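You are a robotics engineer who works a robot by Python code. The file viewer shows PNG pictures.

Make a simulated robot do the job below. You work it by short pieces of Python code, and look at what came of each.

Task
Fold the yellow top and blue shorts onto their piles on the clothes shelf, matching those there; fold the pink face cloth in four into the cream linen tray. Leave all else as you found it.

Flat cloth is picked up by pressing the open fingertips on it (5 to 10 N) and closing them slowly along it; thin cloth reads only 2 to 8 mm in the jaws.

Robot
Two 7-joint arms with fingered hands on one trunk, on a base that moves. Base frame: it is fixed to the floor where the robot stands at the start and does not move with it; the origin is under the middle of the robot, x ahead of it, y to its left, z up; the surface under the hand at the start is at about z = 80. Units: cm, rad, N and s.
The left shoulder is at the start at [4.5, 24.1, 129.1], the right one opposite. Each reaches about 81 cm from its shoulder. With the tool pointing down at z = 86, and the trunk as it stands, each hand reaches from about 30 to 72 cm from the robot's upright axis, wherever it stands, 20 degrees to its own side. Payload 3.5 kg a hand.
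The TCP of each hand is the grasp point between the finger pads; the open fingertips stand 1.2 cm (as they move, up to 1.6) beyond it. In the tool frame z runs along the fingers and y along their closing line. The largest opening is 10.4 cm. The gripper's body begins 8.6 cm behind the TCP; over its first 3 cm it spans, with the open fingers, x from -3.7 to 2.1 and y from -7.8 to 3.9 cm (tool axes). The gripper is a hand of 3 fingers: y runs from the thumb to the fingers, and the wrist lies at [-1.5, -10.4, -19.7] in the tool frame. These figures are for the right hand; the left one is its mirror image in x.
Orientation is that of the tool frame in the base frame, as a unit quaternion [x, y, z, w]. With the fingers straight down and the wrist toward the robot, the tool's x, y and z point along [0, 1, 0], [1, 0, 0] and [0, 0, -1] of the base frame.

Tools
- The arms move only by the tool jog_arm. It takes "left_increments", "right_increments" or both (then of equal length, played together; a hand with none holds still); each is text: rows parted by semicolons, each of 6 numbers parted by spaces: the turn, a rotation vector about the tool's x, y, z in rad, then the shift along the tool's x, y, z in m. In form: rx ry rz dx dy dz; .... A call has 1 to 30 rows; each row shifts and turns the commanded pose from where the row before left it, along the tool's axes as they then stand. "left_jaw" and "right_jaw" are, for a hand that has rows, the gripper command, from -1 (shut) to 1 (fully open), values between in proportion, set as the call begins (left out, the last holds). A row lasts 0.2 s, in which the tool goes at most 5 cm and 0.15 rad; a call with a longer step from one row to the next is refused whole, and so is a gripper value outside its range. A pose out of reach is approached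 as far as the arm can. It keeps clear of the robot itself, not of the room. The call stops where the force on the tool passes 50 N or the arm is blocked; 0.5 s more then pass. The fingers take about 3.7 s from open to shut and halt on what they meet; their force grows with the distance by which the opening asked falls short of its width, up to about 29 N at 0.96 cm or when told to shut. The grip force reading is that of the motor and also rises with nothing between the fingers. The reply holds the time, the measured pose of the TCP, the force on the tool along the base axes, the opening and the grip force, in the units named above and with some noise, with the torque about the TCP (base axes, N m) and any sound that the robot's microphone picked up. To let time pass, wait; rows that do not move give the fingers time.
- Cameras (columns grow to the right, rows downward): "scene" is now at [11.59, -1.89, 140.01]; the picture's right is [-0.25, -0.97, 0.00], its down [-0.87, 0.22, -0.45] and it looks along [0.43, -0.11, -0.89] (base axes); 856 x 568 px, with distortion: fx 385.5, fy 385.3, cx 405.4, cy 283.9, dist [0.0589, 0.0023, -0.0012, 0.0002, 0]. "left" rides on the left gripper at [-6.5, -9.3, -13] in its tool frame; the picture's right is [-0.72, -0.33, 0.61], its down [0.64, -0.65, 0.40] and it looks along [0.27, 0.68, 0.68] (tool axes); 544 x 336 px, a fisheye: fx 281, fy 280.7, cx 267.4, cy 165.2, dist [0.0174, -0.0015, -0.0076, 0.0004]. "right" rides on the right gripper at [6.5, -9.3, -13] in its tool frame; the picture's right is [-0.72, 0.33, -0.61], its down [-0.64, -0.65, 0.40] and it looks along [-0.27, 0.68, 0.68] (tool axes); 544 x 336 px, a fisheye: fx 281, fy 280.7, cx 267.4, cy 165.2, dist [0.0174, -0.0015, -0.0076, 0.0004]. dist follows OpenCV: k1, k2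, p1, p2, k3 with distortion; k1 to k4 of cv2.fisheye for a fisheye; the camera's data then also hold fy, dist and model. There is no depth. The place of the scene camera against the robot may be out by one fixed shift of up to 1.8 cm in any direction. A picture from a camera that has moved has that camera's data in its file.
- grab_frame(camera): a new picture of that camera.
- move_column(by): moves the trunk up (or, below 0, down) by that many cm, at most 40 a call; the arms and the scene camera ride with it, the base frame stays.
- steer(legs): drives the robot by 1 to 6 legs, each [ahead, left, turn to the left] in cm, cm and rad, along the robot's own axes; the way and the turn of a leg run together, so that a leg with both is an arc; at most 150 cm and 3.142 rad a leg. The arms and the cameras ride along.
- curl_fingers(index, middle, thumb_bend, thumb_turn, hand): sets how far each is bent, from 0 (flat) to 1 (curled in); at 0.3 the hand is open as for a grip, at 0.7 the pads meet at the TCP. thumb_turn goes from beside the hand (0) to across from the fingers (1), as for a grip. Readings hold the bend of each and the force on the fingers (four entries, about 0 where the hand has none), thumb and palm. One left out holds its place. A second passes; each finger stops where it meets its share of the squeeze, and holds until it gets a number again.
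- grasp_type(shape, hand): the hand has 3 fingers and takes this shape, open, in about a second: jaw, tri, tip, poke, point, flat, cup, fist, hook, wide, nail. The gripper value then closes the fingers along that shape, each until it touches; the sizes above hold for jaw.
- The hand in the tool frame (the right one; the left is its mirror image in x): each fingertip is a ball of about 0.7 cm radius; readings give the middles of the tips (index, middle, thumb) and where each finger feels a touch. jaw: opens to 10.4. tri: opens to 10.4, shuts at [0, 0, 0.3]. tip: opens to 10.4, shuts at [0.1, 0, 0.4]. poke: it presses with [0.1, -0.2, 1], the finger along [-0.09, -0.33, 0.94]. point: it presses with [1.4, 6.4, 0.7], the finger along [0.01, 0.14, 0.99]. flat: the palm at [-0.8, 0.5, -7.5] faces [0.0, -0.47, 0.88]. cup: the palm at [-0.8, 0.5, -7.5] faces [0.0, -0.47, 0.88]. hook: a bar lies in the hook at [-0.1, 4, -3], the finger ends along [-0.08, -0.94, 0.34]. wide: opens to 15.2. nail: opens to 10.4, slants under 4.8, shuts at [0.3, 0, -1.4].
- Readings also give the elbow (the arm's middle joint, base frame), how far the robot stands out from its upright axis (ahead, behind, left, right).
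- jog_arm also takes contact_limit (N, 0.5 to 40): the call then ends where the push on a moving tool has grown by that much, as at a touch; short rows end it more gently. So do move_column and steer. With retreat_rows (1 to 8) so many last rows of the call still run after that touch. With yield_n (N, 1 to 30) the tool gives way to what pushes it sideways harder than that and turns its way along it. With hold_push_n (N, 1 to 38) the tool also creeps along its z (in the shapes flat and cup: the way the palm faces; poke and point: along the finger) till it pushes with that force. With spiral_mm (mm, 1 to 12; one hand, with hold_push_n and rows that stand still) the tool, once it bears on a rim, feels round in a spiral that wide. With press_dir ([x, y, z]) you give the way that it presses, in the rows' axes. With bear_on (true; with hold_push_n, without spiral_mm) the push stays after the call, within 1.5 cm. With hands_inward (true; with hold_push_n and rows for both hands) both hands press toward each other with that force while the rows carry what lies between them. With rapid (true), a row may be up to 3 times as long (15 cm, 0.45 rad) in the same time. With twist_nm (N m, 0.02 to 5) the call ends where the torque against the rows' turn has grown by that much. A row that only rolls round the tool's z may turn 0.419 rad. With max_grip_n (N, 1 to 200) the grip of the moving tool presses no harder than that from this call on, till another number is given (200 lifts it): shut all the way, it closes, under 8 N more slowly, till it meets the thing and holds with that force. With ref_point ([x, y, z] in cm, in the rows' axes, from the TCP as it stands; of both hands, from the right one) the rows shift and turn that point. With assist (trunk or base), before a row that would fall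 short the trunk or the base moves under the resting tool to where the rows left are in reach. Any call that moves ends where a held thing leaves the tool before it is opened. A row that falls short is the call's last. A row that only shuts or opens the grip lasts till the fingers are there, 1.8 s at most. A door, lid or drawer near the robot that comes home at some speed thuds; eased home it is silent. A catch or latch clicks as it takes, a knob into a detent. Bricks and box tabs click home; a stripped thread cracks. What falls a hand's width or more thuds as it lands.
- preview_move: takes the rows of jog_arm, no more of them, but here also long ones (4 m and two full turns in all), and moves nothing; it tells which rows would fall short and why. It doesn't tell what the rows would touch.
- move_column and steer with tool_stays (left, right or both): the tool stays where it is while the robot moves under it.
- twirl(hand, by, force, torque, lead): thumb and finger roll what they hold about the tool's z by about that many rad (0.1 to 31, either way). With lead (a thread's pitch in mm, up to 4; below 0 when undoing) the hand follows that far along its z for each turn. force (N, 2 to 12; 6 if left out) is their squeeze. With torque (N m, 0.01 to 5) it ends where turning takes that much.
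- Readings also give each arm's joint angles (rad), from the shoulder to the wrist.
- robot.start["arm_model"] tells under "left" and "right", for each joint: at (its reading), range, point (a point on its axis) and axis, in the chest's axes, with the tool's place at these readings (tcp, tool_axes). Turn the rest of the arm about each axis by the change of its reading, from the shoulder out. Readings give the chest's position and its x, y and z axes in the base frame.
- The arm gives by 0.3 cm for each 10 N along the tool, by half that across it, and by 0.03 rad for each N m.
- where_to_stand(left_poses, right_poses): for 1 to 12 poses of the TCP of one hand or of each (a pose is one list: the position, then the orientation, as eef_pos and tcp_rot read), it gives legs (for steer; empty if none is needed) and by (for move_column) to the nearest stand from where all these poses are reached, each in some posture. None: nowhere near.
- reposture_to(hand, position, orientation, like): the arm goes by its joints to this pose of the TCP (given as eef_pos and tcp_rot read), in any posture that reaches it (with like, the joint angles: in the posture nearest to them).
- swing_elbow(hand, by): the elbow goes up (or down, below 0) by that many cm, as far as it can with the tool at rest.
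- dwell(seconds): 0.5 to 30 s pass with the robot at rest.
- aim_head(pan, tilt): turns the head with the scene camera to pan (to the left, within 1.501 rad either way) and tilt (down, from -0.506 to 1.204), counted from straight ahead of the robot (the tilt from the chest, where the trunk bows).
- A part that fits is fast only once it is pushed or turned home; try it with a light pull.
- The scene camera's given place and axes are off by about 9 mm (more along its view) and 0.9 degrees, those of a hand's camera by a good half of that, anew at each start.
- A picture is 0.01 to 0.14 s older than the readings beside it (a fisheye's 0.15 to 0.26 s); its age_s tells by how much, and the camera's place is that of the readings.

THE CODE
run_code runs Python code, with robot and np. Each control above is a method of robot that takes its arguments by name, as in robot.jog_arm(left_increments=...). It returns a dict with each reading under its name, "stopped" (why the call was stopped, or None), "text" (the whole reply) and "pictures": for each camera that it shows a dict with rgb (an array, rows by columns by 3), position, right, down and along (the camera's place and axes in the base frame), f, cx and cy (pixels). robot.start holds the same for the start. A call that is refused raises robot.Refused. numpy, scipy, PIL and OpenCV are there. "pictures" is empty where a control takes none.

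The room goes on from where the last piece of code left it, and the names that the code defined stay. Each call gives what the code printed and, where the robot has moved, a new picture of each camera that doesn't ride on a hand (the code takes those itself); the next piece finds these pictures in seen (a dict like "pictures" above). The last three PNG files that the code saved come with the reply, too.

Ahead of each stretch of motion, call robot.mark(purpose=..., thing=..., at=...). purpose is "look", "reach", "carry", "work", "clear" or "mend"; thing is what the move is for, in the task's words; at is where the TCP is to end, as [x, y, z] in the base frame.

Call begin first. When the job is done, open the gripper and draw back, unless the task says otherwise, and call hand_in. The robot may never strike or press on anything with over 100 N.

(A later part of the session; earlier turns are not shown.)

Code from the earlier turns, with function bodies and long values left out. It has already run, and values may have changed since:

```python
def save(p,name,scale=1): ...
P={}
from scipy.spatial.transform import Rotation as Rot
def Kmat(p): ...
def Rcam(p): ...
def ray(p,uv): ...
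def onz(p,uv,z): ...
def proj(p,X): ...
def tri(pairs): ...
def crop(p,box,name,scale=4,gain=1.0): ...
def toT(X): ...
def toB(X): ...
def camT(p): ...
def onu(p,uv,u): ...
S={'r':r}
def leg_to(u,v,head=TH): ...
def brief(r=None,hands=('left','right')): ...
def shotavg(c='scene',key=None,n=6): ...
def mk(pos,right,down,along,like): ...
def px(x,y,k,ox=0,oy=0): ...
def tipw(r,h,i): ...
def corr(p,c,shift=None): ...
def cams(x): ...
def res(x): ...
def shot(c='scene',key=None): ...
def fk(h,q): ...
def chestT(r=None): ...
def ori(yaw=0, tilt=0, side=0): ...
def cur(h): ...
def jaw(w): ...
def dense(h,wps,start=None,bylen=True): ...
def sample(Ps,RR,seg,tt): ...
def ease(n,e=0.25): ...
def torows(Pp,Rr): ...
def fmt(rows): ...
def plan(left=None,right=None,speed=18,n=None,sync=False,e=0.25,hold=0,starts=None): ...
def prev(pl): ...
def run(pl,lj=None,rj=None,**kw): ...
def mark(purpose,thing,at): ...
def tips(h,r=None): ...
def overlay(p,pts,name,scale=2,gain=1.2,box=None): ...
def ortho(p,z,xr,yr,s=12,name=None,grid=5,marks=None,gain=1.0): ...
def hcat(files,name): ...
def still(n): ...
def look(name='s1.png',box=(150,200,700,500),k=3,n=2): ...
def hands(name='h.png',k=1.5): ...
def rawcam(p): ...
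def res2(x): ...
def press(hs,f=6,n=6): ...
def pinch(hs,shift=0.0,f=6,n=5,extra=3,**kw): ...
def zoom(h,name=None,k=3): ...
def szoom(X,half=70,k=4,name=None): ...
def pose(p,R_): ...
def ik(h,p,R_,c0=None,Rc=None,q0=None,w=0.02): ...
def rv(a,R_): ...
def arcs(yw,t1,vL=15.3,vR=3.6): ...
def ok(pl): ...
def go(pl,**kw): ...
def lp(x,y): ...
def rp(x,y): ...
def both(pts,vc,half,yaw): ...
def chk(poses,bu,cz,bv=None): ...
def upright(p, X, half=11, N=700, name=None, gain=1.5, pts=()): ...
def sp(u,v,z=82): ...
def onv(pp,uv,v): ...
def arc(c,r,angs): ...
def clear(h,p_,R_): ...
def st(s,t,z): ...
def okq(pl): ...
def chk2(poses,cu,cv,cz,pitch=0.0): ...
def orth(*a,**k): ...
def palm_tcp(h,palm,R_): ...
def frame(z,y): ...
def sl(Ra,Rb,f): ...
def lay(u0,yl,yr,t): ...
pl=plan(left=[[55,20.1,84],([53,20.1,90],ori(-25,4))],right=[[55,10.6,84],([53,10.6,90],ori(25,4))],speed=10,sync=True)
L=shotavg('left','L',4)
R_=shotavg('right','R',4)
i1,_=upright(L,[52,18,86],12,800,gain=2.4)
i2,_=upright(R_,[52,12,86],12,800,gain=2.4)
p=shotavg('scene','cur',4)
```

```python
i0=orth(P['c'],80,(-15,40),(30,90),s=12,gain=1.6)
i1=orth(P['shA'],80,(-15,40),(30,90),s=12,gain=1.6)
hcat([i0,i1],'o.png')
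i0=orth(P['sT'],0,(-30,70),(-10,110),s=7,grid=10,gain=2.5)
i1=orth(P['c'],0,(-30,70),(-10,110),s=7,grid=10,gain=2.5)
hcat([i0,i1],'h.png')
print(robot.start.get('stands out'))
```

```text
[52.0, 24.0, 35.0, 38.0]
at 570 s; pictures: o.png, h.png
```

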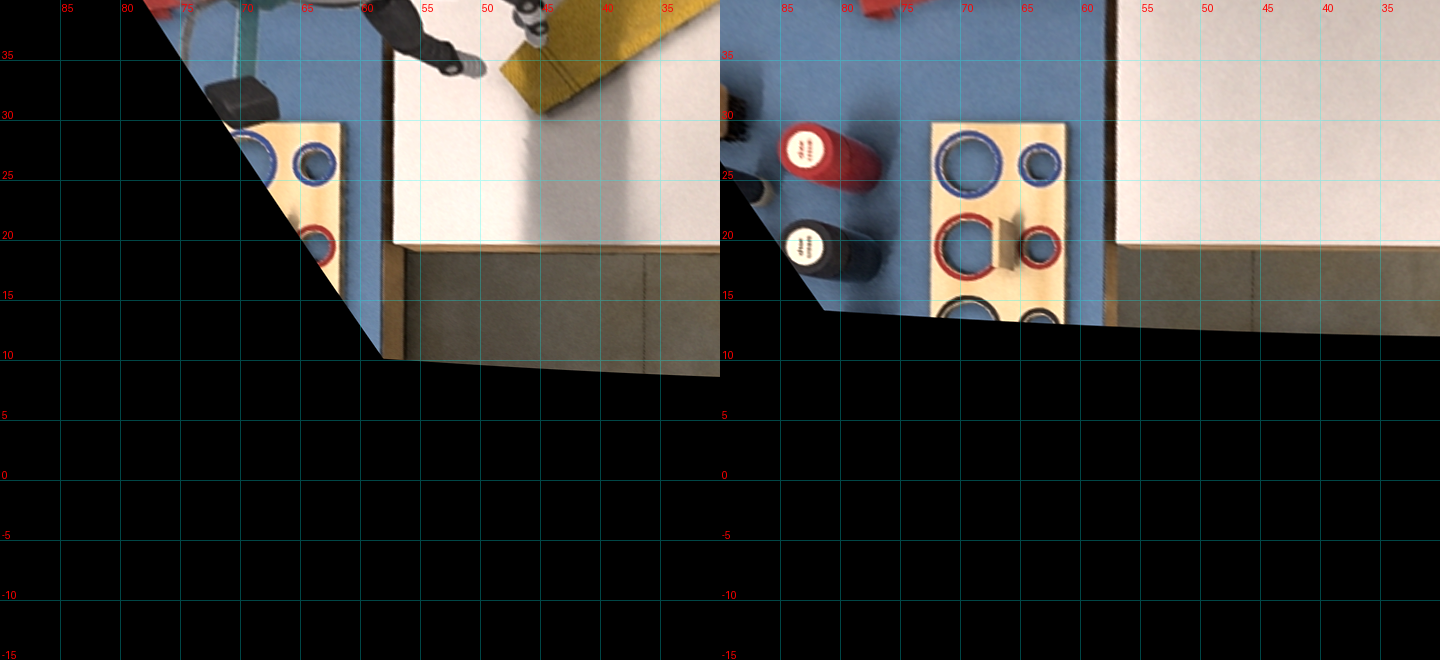

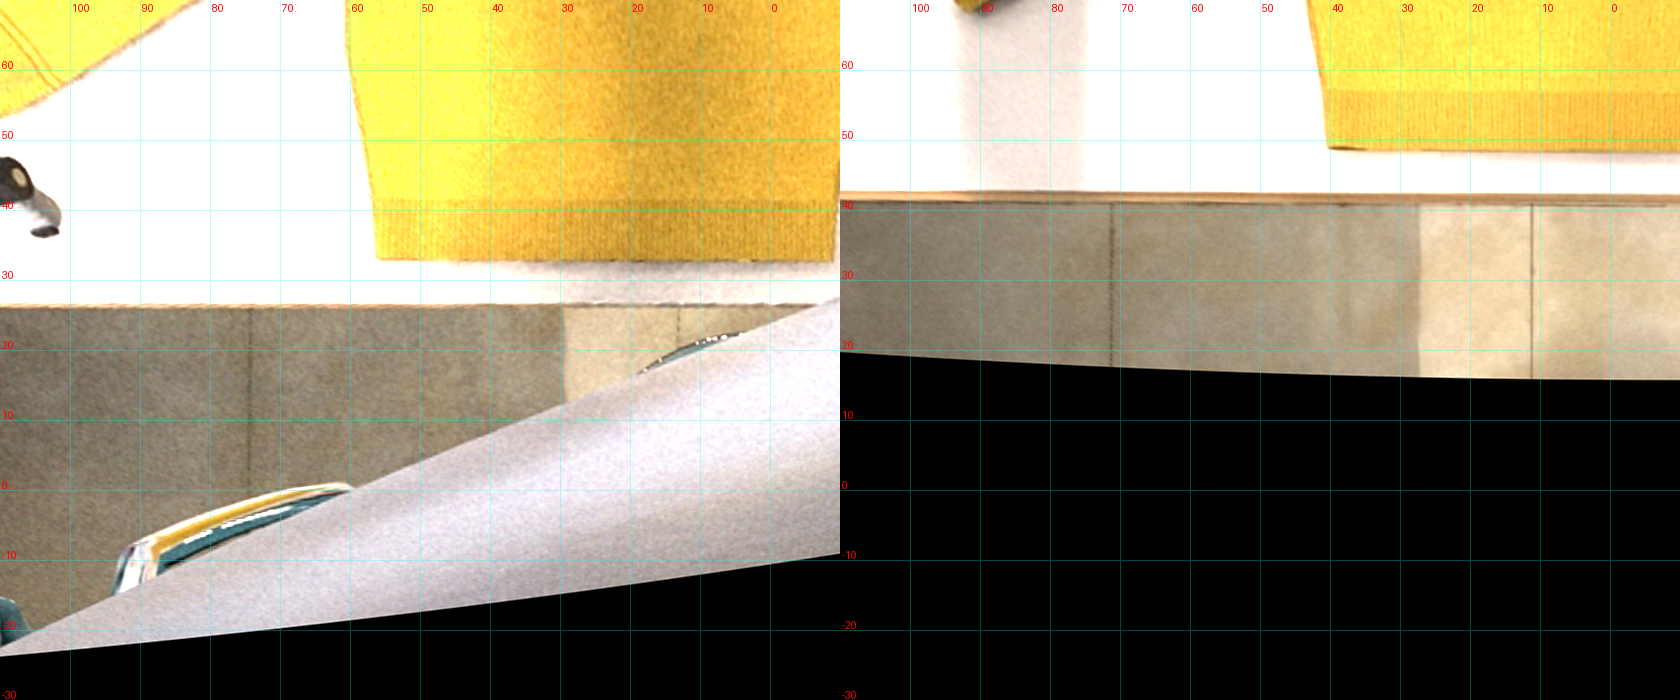

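```python
i0=orth(P['hi'],116.6,(50,80),(22,52),s=25,gain=2.2)
i1=orth(P['shA'],116.6,(50,80),(22,52),s=25,gain=2.2)
hcat([i0,i1],'o.png')
for cz in (136,140,145):
  for cv in (31.5,):
    ps=[]
    for u,z,t in [(45,151,60),(70,149,60),(55,136,45),(66,131,42),(73,119.5,38)]:
        ps+=[('left',[u,46.1,z],ori(-25,t)),('right',[u,36.6,z],ori(25,t))]
    print(cz,cv,chk2(ps,-0.5,cv,cz))
```

```text
136 31.5 [0.0, 0.0, 0.0, 0.0, 0.0, 0.0, 0.0, 0.0, 0.0, 0.0]
140 31.5 [0.0, 0.0, 0.0, 0.0, 0.0, 0.0, 0.0, 0.0, 0.0, 0.0]
145 31.5 [0.0, 0.0, 0.0, 0.0, 0.0, 0.0, 0.0, 0.0, 0.0, 1.0]
at 570 s; pictures: o.png
```

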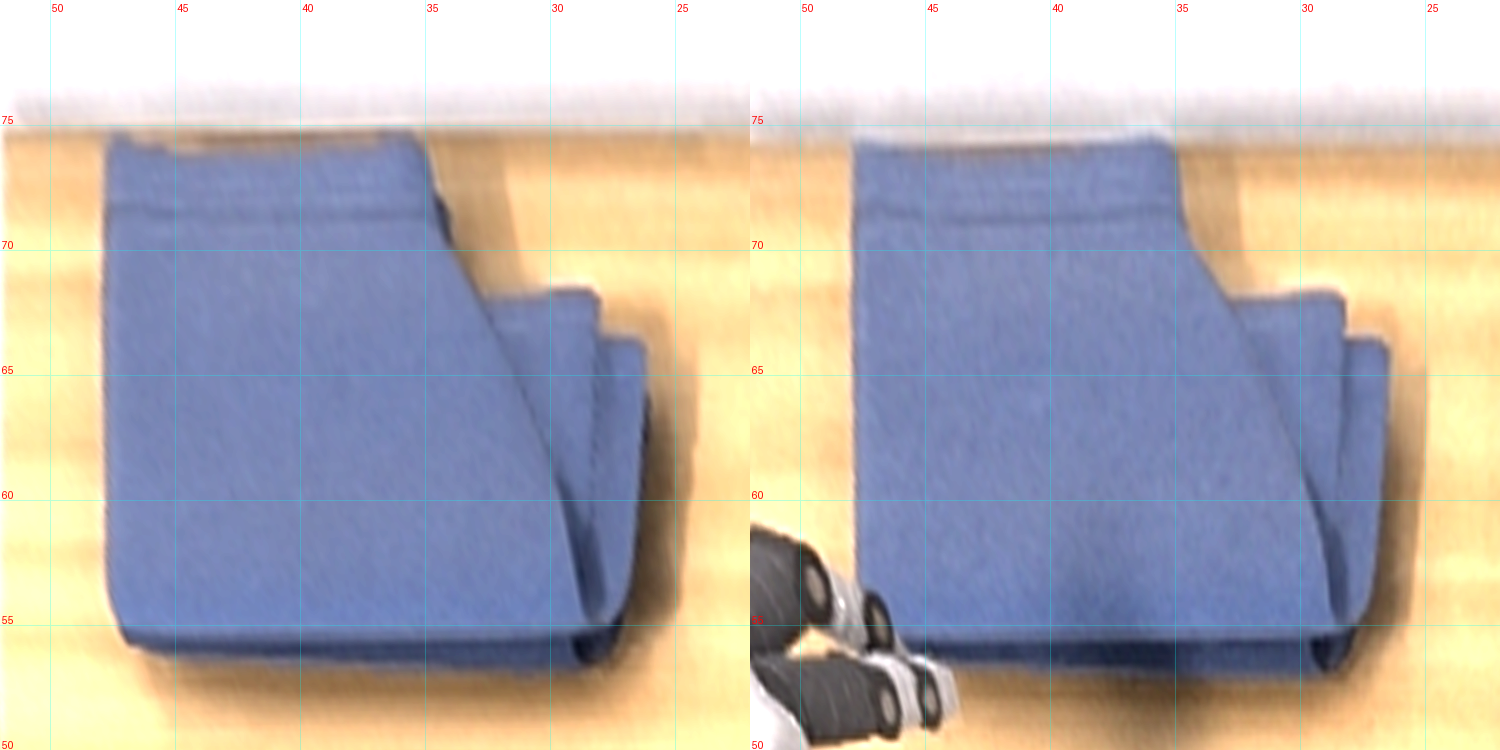

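```python
vc=15.35; half=4.8
Lw,Rw=both([(47,97,14),(42.5,106,26),(41,116,40)],vc,half,25)
pl=plan(left=Lw,right=Rw,speed=14,sync=True)
go(pl); brief()
S['r']=robot.move_column(by=14.6); brief()
p=shotavg('scene','cur',4)
hands('h.png')
```

```text
t 573.1 stopped: None
left pos [ 40.98  20.24 115.97] y [ 0.69 -0.32  0.64] z [ 0.58 -0.27 -0.77] F [ 0.57 -0.84 -1.6 ] w 0.0 gf 18.1 elbow [ 21.55  56.12 113.7 ]
right pos [ 40.97  10.66 115.98] y [0.69 0.33 0.64] z [ 0.59  0.27 -0.76] F [0.28 0.12 0.3 ] w 0.08 gf 17.8 elbow [ 19.38 -17.32 103.2 ]
base [-5.22 14.25] 0.004 chest [ -2.05  14.22 125.36] travel [-34.8, 40.6] head [0.0, 0.867]
t 575.6 stopped: None
left pos [ 41.09  20.23 130.46] y [ 0.69 -0.32  0.65] z [ 0.59 -0.27 -0.76] F [ 0.36 -1.37 -0.7 ] w 0.0 gf 17.8 elbow [ 17.12  50.67 120.5 ]
right pos [ 41.01  10.64 130.48] y [0.69 0.33 0.64] z [ 0.59  0.27 -0.77] F [-0.59 -0.14 -0.3 ] w 0.08 gf 17.9 elbow [ 15.9  -14.23 116.2 ]
base [-5.21 14.26] 0.004 chest [ -4.44  14.22 139.94] travel [-49.4, 26.0] head [0.0, 0.867]
at 577 s; pictures: scene, h.png
```

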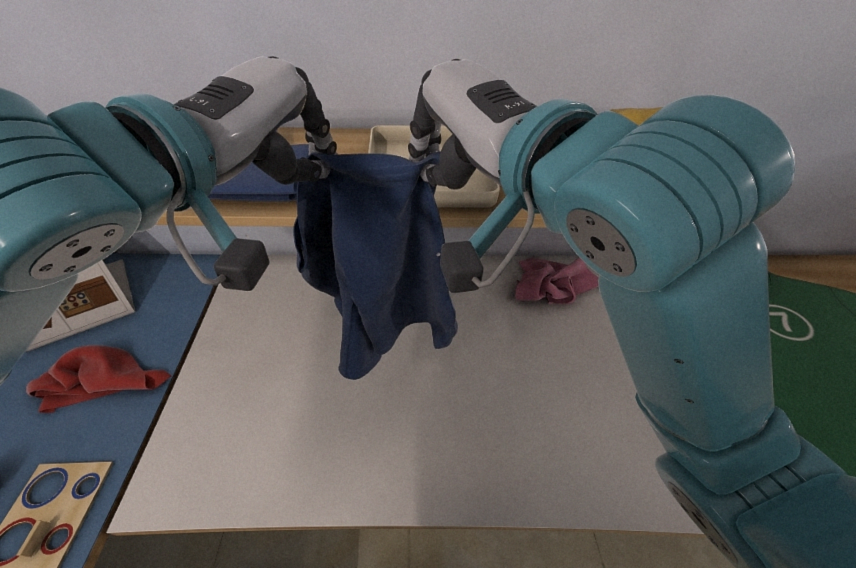

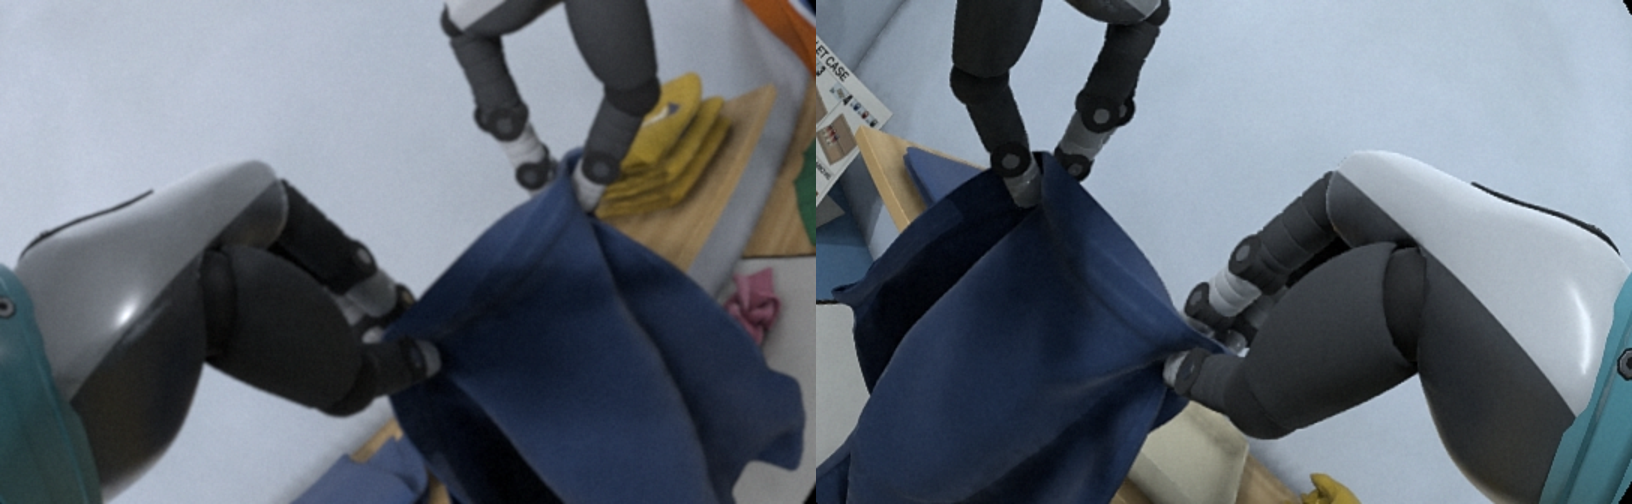

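```python
p=shotavg('scene','cur',8)
overlay(p,[],'o.png',4.5,2.6,(270,130,490,390))
L=shotavg('left','L',6);R_=shotavg('right','R',6)
i1,_=upright(L,[42,15,122],16,800,gain=3)
i2,_=upright(R_,[42,15,122],16,800,gain=3)
hcat([i1,i2],'h.png')
```

```text
at 577 s; pictures: o.png, h.png
```

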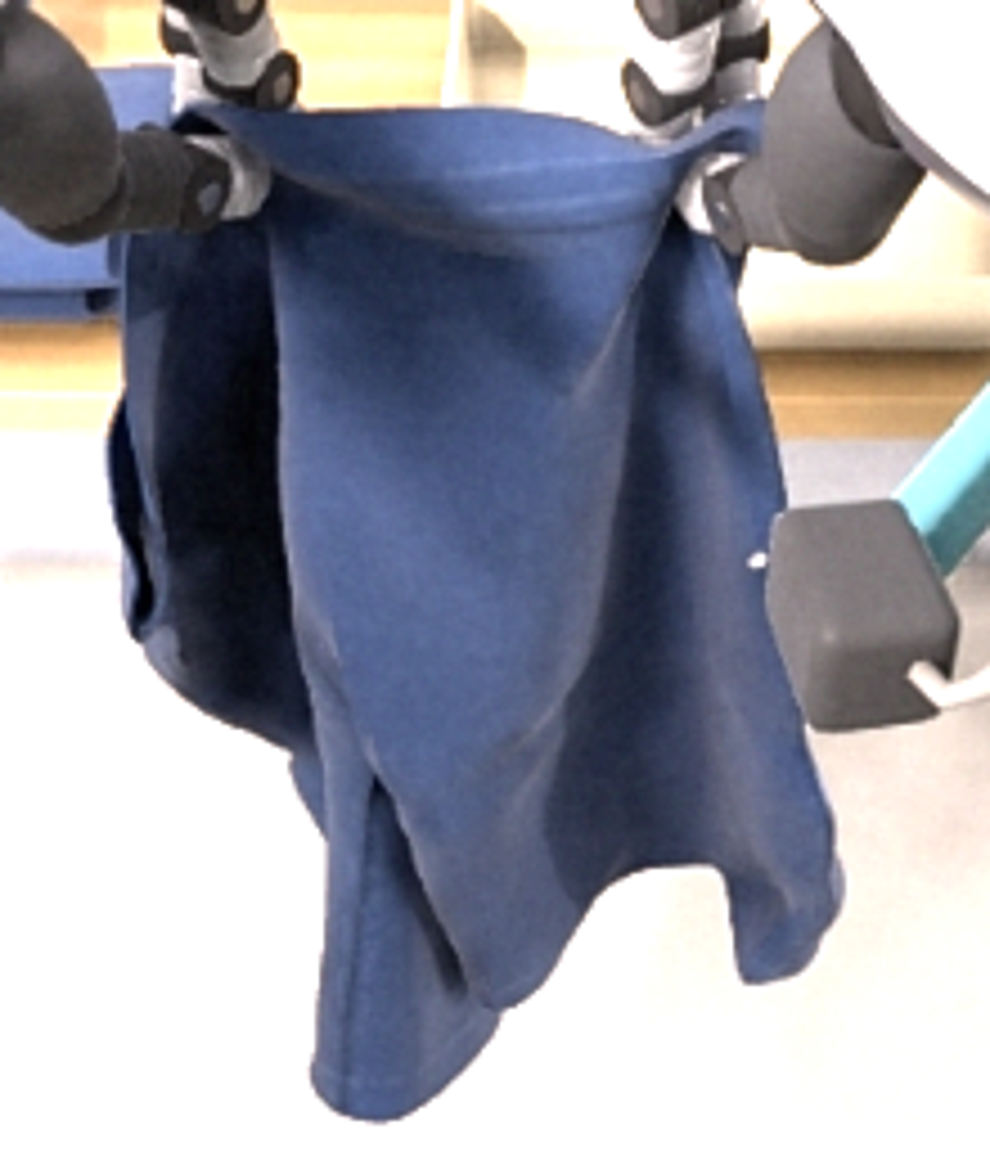

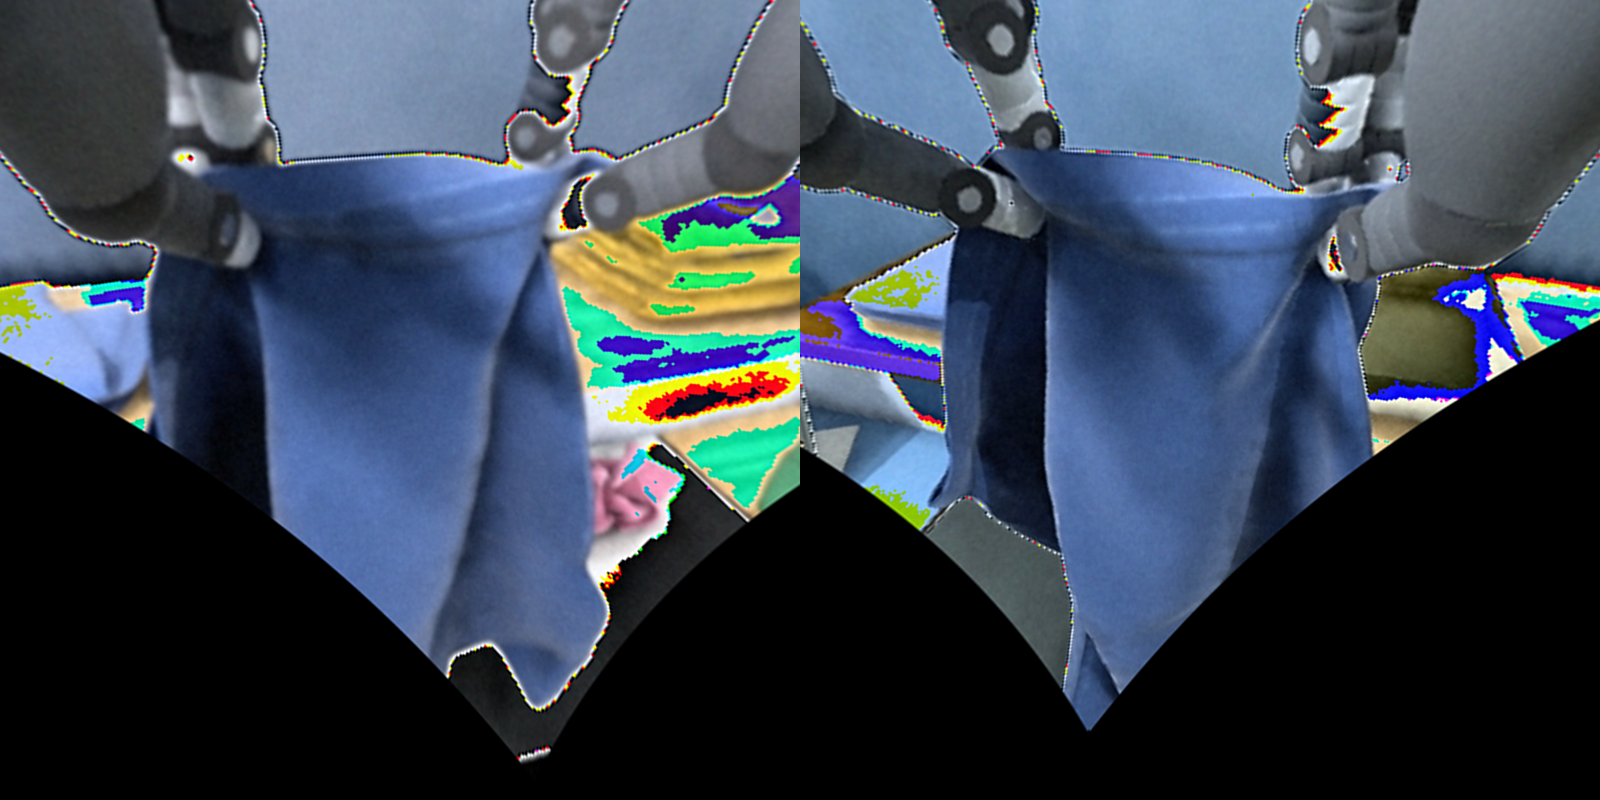

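```python
def ikq(h,p_,R_,cu,cv,cz,pitch=0.093):
    q,e,pts=ik(h,p_,R_,np.array([cu,cv,cz]),Rot.from_euler('y',pitch).as_matrix(),q0=[0.5,0.6,-0.6,1.3,0.2,-0.5,0.2])
    return q.round(2),round(e,1),pts[3].round(0)
for bu in (-18,-22,-26):
    print('base',bu)
    for h,p_,R_ in [('left',[48.5,20.2,113],ori(-25,55)),('left',[17.8,20.2,82],ori(-25,45)),('right',[17.8,10.7,82],ori(25,45)),('right',[29,25,81.5],ori(80,4)),('right',[18,11,83],ori(80,10))]:
        print(h,p_,*ikq(h,p_,R_,bu+3.15,14.25,125.3))
L=shotavg('left','L',6);R_=shotavg('right','R',6)
i1,bl=upright(L,[42,15,122],16,800,gain=2.6)
i2,br=upright(R_,[42,15,122],16,800,gain=2.6)
print('B corner',tri([(p,(270+135/4.5-.5,130+635/4.5-.5)),(R_,br(130,503))]))
print('A hem outer',tri([(p,(270+750/4.5-.5,130+980/4.5-.5)),(L,bl(540,710))]))
print('crotch',tri([(p,(270+378/4.5-.5,130+775/4.5-.5)),(R_,br(287,632))]))
```

```text
base -18
left [48.5, 20.2, 113] [ 0.77  0.25 -0.53  1.65  0.21 -0.53  0.33] 0.0 [  8.  44. 104.]
left [17.8, 20.2, 82] [-0.4   0.16 -0.4   1.86  0.01  0.08 -0.07] 0.0 [-25.  42.  98.]
right [17.8, 10.7, 82] [-0.4   0.09 -0.42  1.84 -0.02  0.08 -0.1 ] 0.0 [-25. -11.  97.]
right [29, 25, 81.5] [ 0.77 -0.09 -0.85  1.03  0.92 -1.02 -0.78] 0.0 [  7.  -5. 103.]
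right [18, 11, 83] [ 0.53  0.59 -0.99  1.86  1.1  -0.87 -0.57] 0.0 [ -0. -25. 102.]
base -22
left [48.5, 20.2, 113] [ 0.89  0.23 -0.56  1.44  0.28 -0.42  0.29] 0.0 [  6.  44. 106.]
left [17.8, 20.2, 82] [-0.28  0.16 -0.41  1.8   0.01  0.04 -0.02] 0.0 [-25.  42.  96.]
right [17.8, 10.7, 82] [-0.27  0.09 -0.42  1.77 -0.02  0.03 -0.05] 0.0 [-25. -11.  96.]
right [29, 25, 81.5] [ 0.87 -0.23 -0.65  0.7   0.9  -1.01 -1.01] 0.0 [  5.  -1. 106.]
right [18, 11, 83] [ 0.56  0.5  -0.89  1.71  1.16 -0.95 -0.71] 0.0 [ -3. -22. 101.]
base -26
left [48.5, 20.2, 113] [ 1.03  0.2  -0.64  1.19  0.39 -0.29  0.25] 0.0 [  5.  43. 109.]
left [17.8, 20.2, 82] [-0.15  0.16 -0.42  1.71  0.02  0.    0.02] 0.0 [-26.  42.  95.]
right [17.8, 10.7, 82] [-0.15  0.09 -0.43  1.69 -0.01 -0.   -0.01] 0.0 [-26. -11.  95.]
right [29, 25, 81.5] [ 1.12 -0.33 -0.77  0.2   1.26 -0.86 -1.28] 1.2 [  4.   2. 112.]
right [18, 11, 83] [ 0.6   0.4  -0.79  1.54  1.2  -1.03 -0.84] 0.0 [ -5. -20. 101.]
B corner (array([ 36.07,  23.8 , 119.79]), [0.09, 0.09])
A hem outer (array([ 37.98,   7.72, 101.32]), [0.02, 0.02])
crotch (array([ 36.12,  18.35, 114.07]), [0.33, 0.33])
at 577 s; pictures: none, as the robot has not moved
```

```python
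mark('mend','blue shorts',[17.8,12,82.3])
S['r']=robot.steer(legs=[leg_to(-19,14.25)],tool_stays='both'); brief()
S['r']=robot.move_column(by=-14.6); brief()
def bw(pts,half=4.8,yaw=25):
    return [([u,v+half,z],ori(-yaw,t)) for u,v,z,t in pts],[([u,v-half,z],ori(yaw,t)) for u,v,z,t in pts]
Lw,Rw=bw([(47,16,115.5,52),(49,16,112.5,55)])
pl=plan(left=Lw,right=Rw,speed=10,sync=True); print(okq(pl))
p=shotavg('scene','cur',4)
```

```text
t 580.7 stopped: None
left pos [ 41.17  20.2  130.52] y [ 0.69 -0.33  0.64] z [ 0.58 -0.27 -0.77] F [ 0.43 -0.25 -1.  ] w 0.0 gf 17.8 elbow [  7.68  48.09 123.8 ]
right pos [ 41.2   10.59 130.59] y [0.69 0.32 0.64] z [ 0.59  0.26 -0.77] F [-0.23 -0.75  0.5 ] w 0.08 gf 18.1 elbow [  6.96 -13.13 120.7 ]
base [-19.07  14.38] -0.001 chest [-18.11  14.28 139.94] travel [-49.4, 26.0] head [0.0, 0.867]
t 583.3 stopped: None
left pos [ 41.07  20.18 116.04] y [ 0.69 -0.33  0.64] z [ 0.58 -0.27 -0.77] F [ 1.23 -1.11 -1.3 ] w 0.0 gf 18.1 elbow [  8.55  45.52 105.9 ]
right pos [ 41.12  10.64 116.12] y [0.69 0.33 0.64] z [ 0.59  0.27 -0.76] F [0.28 0.12 0.5 ] w 0.08 gf 18.0 elbow [  8.15 -12.08 104.4 ]
base [-19.1   14.38] -0.001 chest [-15.74  14.27 125.37] travel [-34.8, 40.6] head [0.0, 0.867]
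True
at 585 s; pictures: scene
```

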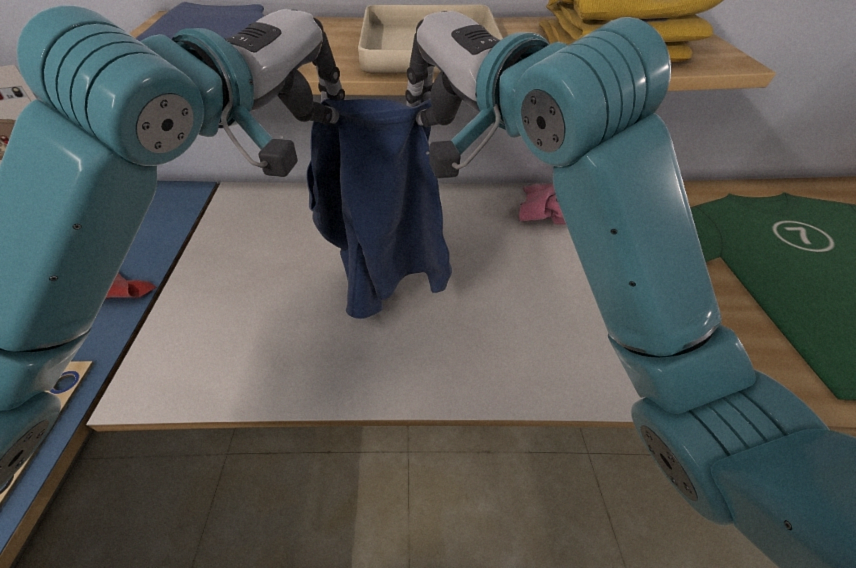

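```python
Lw,Rw=bw([(46.5,17,116,50),(49,17,113,55),(45,16.8,108,54),(36,15.8,98.5,51),(27,14.3,89.8,48),(20,12.8,84.3,46),(17.6,12.2,83,45)])
pl=plan(left=Lw,right=Rw,speed=11,sync=True); print(okq(pl))
go(pl); brief()
p=shotavg('scene','cur',6)
ortho(p,80.8,(10,60),(-10,35),s=18,name='o.png',gain=2.2)
hands('h.png')
```

```text
True
t 594.7 stopped: None
left pos [17.59 17.   82.89] y [ 0.65 -0.3   0.7 ] z [ 0.64 -0.29 -0.71] F [ 1.25 -1.42 -0.2 ] w 0.0 gf 17.9 elbow [-25.44  38.86  97.3 ]
right pos [17.6   7.45 82.95] y [0.64 0.3  0.71] z [ 0.64  0.3  -0.71] F [ 0.44 -1.55  1.7 ] w 0.08 gf 18.4 elbow [-25.7  -13.69  97.6 ]
base [-19.08  14.37] -0.001 chest [-15.72  14.27 125.39] travel [-34.8, 40.6] head [0.0, 0.867]
at 595 s; pictures: scene, o.png, h.png
```

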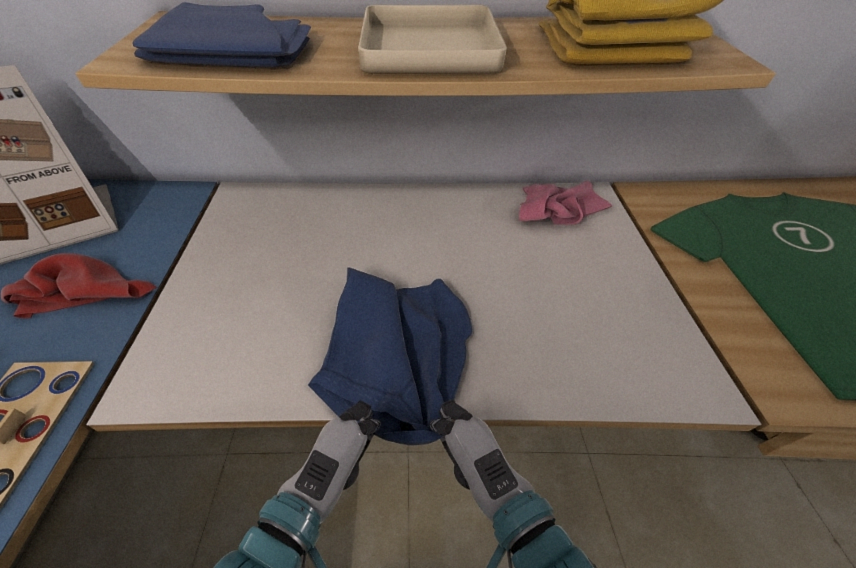

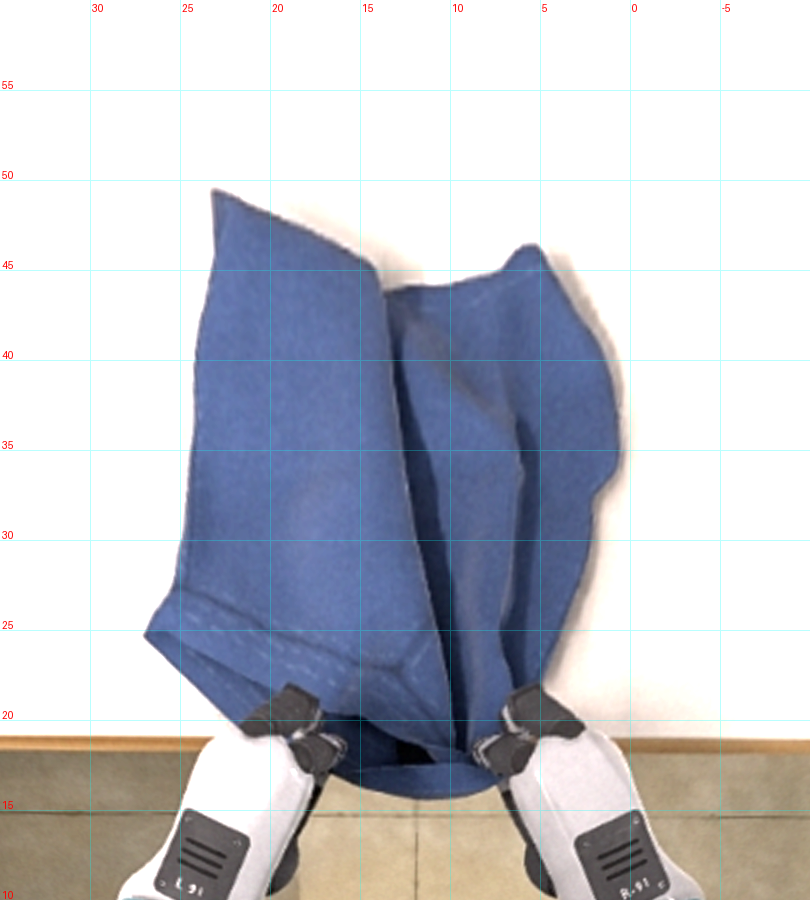

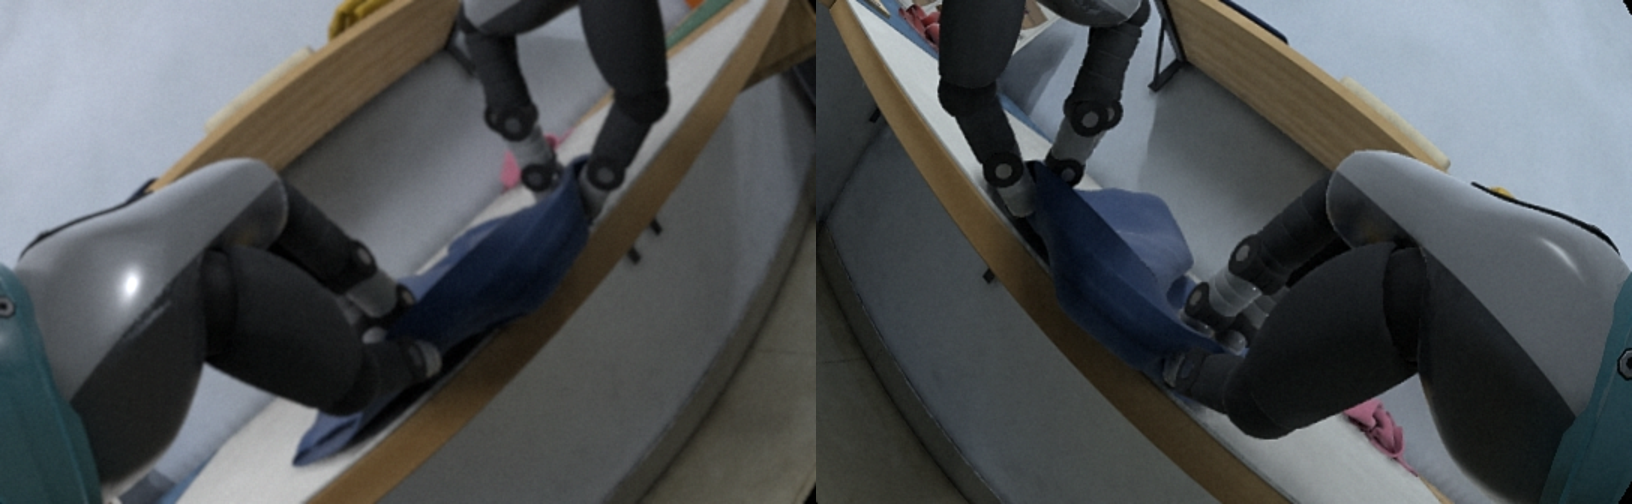

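```python
L=P['L']
i1,bl=upright(L,[24.7,27,81],6,700,gain=2.6)
i0=overlay(p,[],None,5,2.6,(295,320,485,460))
hcat([i0,i1],'o.png')
print(tri([(p,(307.7,384.8)),(L,(295/1.5,463/1.5))]))
for nm,h,p_,R_ in [('B',  'left',[24.6,25.6,81.4],ori(-75,4)),('spread','left',[18.3,31,82.5],ori(-80,4))]:
    print(nm,*ikq(h,p_,R_,-15.72,14.27,125.4))
for bu,bv in [(-9,22),(-7,26),(-10,26)]:
    print(bu,bv)
    for h,p_,R_ in [('left',[18.3,31,82.5],ori(-80,4)),('left',[18.3,20,92],ori(-80,4)),('left',[18.3,8,82.5],ori(-80,-5)),('right',[47.5,37,81.4],ori(60,4)),('right',[47.5,37,81.4],ori(75,4)),('right',[47.5,3,82.4],ori(60,10))]:
        print('  ',h,p_,*ikq(h,p_,R_,bu+3.15,bv,125.3))
```

```text
(array([24.89, 27.05, 80.34]), [0.13, 0.13])
B [ 0.55  0.57 -0.77  1.61  1.2  -1.03 -0.79] 0.0 [ -0.  53. 102.]
spread [ 0.39  0.8  -0.71  1.84  1.33 -1.02 -0.88] 0.0 [ -5.  59. 105.]
-9 22
   left [18.3, 31, 82.5] [ 0.44  0.86 -1.1   2.17  0.9  -0.83 -0.35] 0.0 [  5.  67. 105.]
   left [18.3, 20, 92] [ 0.64  0.48 -1.13  2.28  0.75 -1.26  0.02] 0.0 [ 12.  58. 102.]
   left [18.3, 8, 82.5] [ 0.56  0.   -1.25  1.69  0.49 -1.27 -0.07] 0.0 [11. 43. 99.]
   right [47.5, 37, 81.4] [ 1.17 -0.38 -1.56  0.22  1.75 -0.53 -0.72] 1.5 [ 20.  12. 112.]
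   right [47.5, 37, 81.4] [ 1.13 -0.38 -1.02  0.2   1.42 -0.72 -1.12] 3.2 [ 20.  11. 113.]
   right [47.5, 3, 82.4] [ 0.69  0.38 -0.41  1.07  1.24 -1.08 -1.09] 0.0 [ 14. -12. 103.]
-7 26
   left [18.3, 31, 82.5] [ 0.43  0.75 -1.16  2.2   0.73 -0.9  -0.21] 0.0 [  7.  69. 103.]
   left [18.3, 20, 92] [ 0.62  0.33 -1.19  2.25  0.63 -1.33  0.08] 0.0 [ 14.  57. 100.]
   left [18.3, 8, 82.5] [ 0.53 -0.13 -1.27  1.59  0.41 -1.27 -0.04] 0.0 [11. 44. 99.]
   right [47.5, 37, 81.4] [ 0.89 -0.23 -0.72  0.69  0.73 -0.81 -0.59] 0.0 [ 20.  11. 106.]
   right [47.5, 37, 81.4] [ 1.09 -0.36 -0.5   0.2   0.96 -0.83 -1.21] 0.3 [ 23.  14. 112.]
   right [47.5, 3, 82.4] [ 0.62  0.47 -0.36  1.15  1.3  -1.12 -1.12] 0.0 [ 14. -11. 103.]
-10 26
   left [18.3, 31, 82.5] [ 0.48  0.72 -1.13  2.12  0.83 -0.9  -0.28] 0.0 [  5.  68. 103.]
   left [18.3, 20, 92] [ 0.67  0.34 -1.15  2.17  0.72 -1.29  0.03] 0.0 [ 12.  57. 101.]
   left [18.3, 8, 82.5] [ 0.58 -0.14 -1.23  1.52  0.48 -1.24 -0.1 ] 0.0 [10. 43. 99.]
   right [47.5, 37, 81.4] [ 1.1  -0.36 -0.69  0.2   1.   -0.66 -0.88] 0.6 [ 20.  14. 112.]
   right [47.5, 37, 81.4] [ 1.15 -0.31 -1.02  0.2   1.48 -0.77 -1.19] 2.4 [ 20.  14. 113.]
   right [47.5, 3, 82.4] [ 0.73  0.38 -0.31  0.94  1.25 -1.15 -1.23] 0.0 [ 14.  -8. 104.]
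at 595 s; pictures: o.png
```

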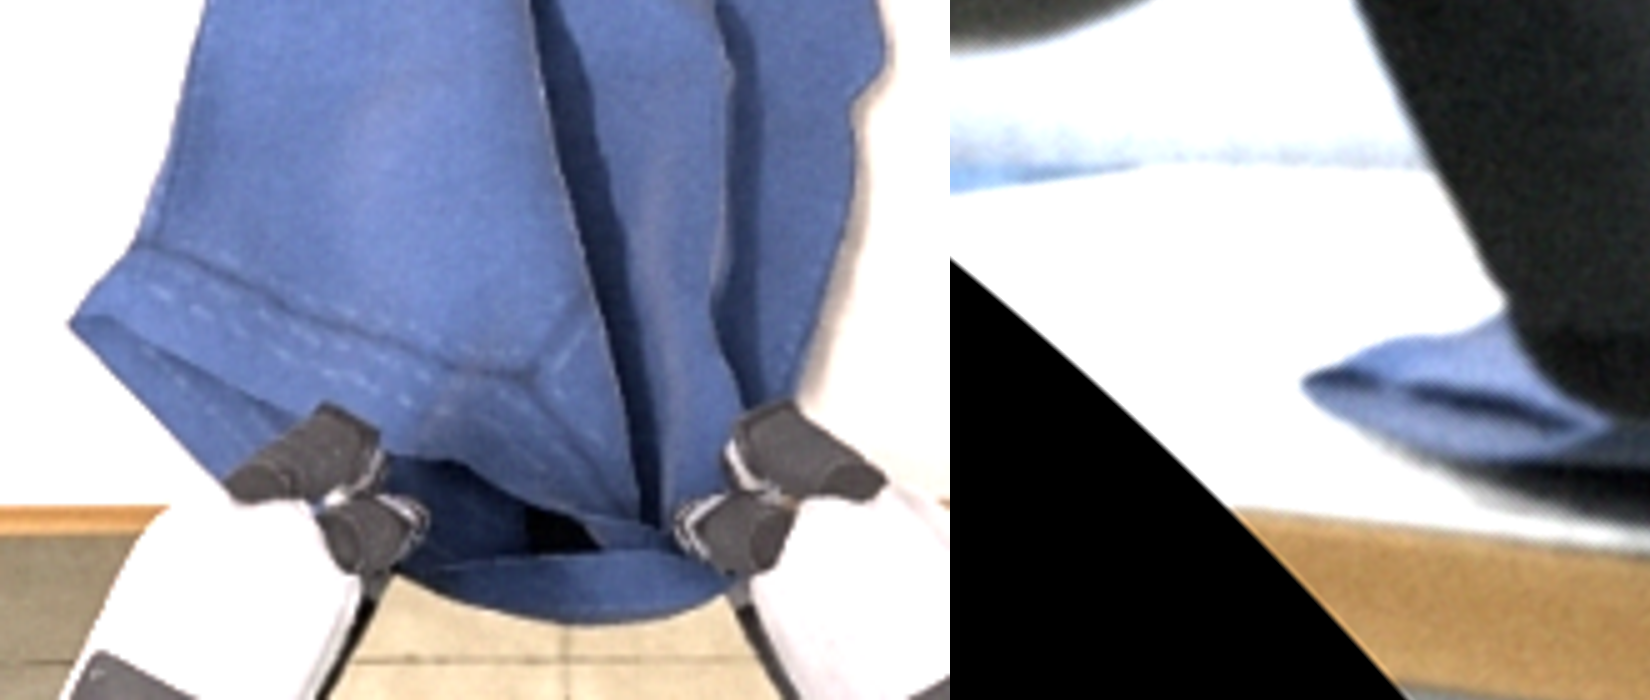

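```python
mark('mend','blue shorts',[25.3,25.3,81.5])
RB=ori(-85,4)
pl=plan(left=[([17.4,17.1,81.9],ori(-25,45)),([16.6,17.6,81.7],ori(-26,45)),([14.0,19.5,82.2],ori(-30,42)),([17,24,87],ori(-55,22)),([24,25.3,86.5],ori(-80,7)),([25.2,25.4,83.6],RB)],speed=13,e=0.3)
print(okq(pl))
go(pl,lj=jaw(3.0)); brief(); print(np.round(S['r']['left_joint angles'],2))
tl=tips('left'); print(tl.round(2)); a=tl.copy(); a[:,2]=80.6
L=shotavg('left','L',4)
i1,bl=upright(L,[25,25,81],8,700,gain=2.2,pts=list(a))
p=shotavg('scene','cur',4)
hcat([orth(p,80.8,(10,55),(-10,35),s=15.5,gain=2.2),i1],'o.png')
```

```text
True
t 599.4 stopped: None
left pos [25.25 25.32 83.61] y [ 0.09 -0.99  0.07] z [ 0.01 -0.07 -1.  ] F [ 3.5 -2.1 -1.2] w 3.16 gf 0.0 elbow [  6.66  55.9  111.2 ]
right pos [17.61  7.38 82.96] y [0.64 0.29 0.71] z [ 0.64  0.3  -0.71] F [-0.03 -0.45  0.4 ] w 0.08 gf 18.2 elbow [-25.7  -13.69  97.7 ]
base [-19.08  14.37] -0.001 chest [-15.73  14.26 125.45] travel [-34.8, 40.6] head [0.0, 0.867]
[ 1.04  0.71 -1.42  1.55  1.68 -0.77 -0.93]
[[24.89 23.01 83.4 ]
 [26.55 23.14 83.33]
 [25.02 27.65 83.15]]
at 599 s; pictures: scene, o.png
```

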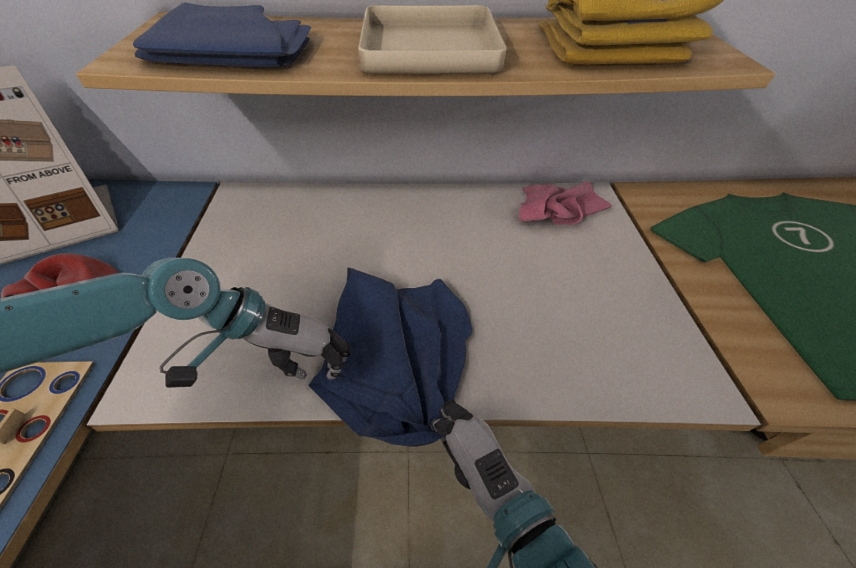

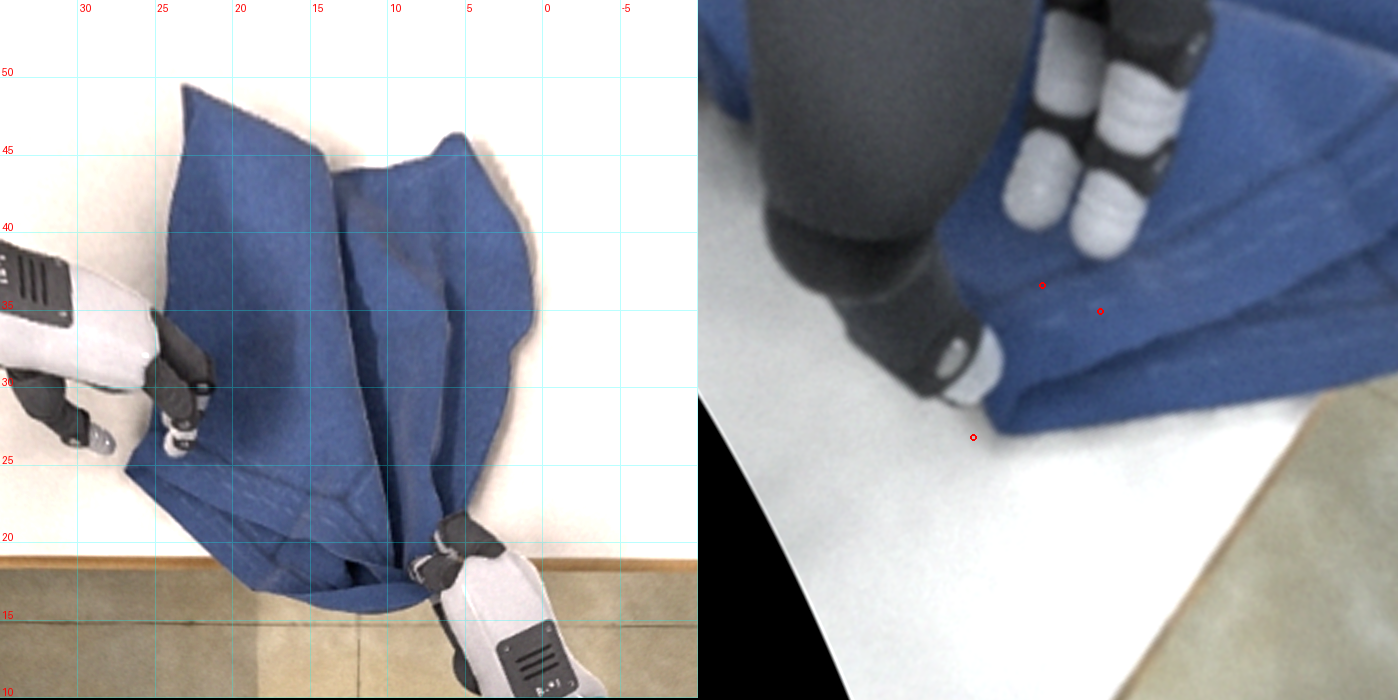

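```python
go(plan(left=[[25.6,25.2,81.65]],n=4)); 
press(['left'],6,7); brief(hands=('left',)); print(tips('left').round(2))
pinch(['left'],shift=0.2,f=6,n=5,extra=4,max_grip_n=15); brief(hands=('left',))
go(plan(left=[[25.6,25.3,83.5],([24,27,86],ori(-83,4))],speed=10)); brief(hands=('left',))
hands('h.png')
```

```text
t 602.5 stopped: None
left pos [25.66 25.14 81.27] y [ 0.09 -0.99  0.07] z [ 0.01 -0.07 -1.  ] F [ 4.47 -0.82  6.1 ] w 2.3 gf 1.4 elbow [  6.62  54.7  109.9 ]
base [-19.08  14.37] -0.001 chest [-15.77  14.26 125.46] travel [-34.8, 40.6] head [0.0, 0.867]
[[25.19 23.35 80.92]
 [26.91 23.33 81.05]
 [25.41 26.86 80.91]]
t 605.1 stopped: None
left pos [25.76 24.92 81.13] y [ 0.09 -0.99  0.08] z [ 0.01 -0.08 -1.  ] F [ 5.13 -1.85  4.5 ] w 1.17 gf 15.3 elbow [  6.66  54.6  109.8 ]
base [-19.08  14.37] -0.001 chest [-15.77  14.26 125.45] travel [-34.8, 40.6] head [0.0, 0.867]
t 606.3 stopped: None
left pos [23.91 26.99 85.65] y [ 0.12 -0.99  0.07] z [ 0.01 -0.07 -1.  ] F [ 3.5 -2.1 -2.3] w 0.9 gf 15.4 elbow [  5.18  58.1  112.3 ]
base [-19.08  14.37] -0.001 chest [-15.73  14.26 125.45] travel [-34.9, 40.5] head [0.0, 0.867]
at 606 s; pictures: scene, h.png
```

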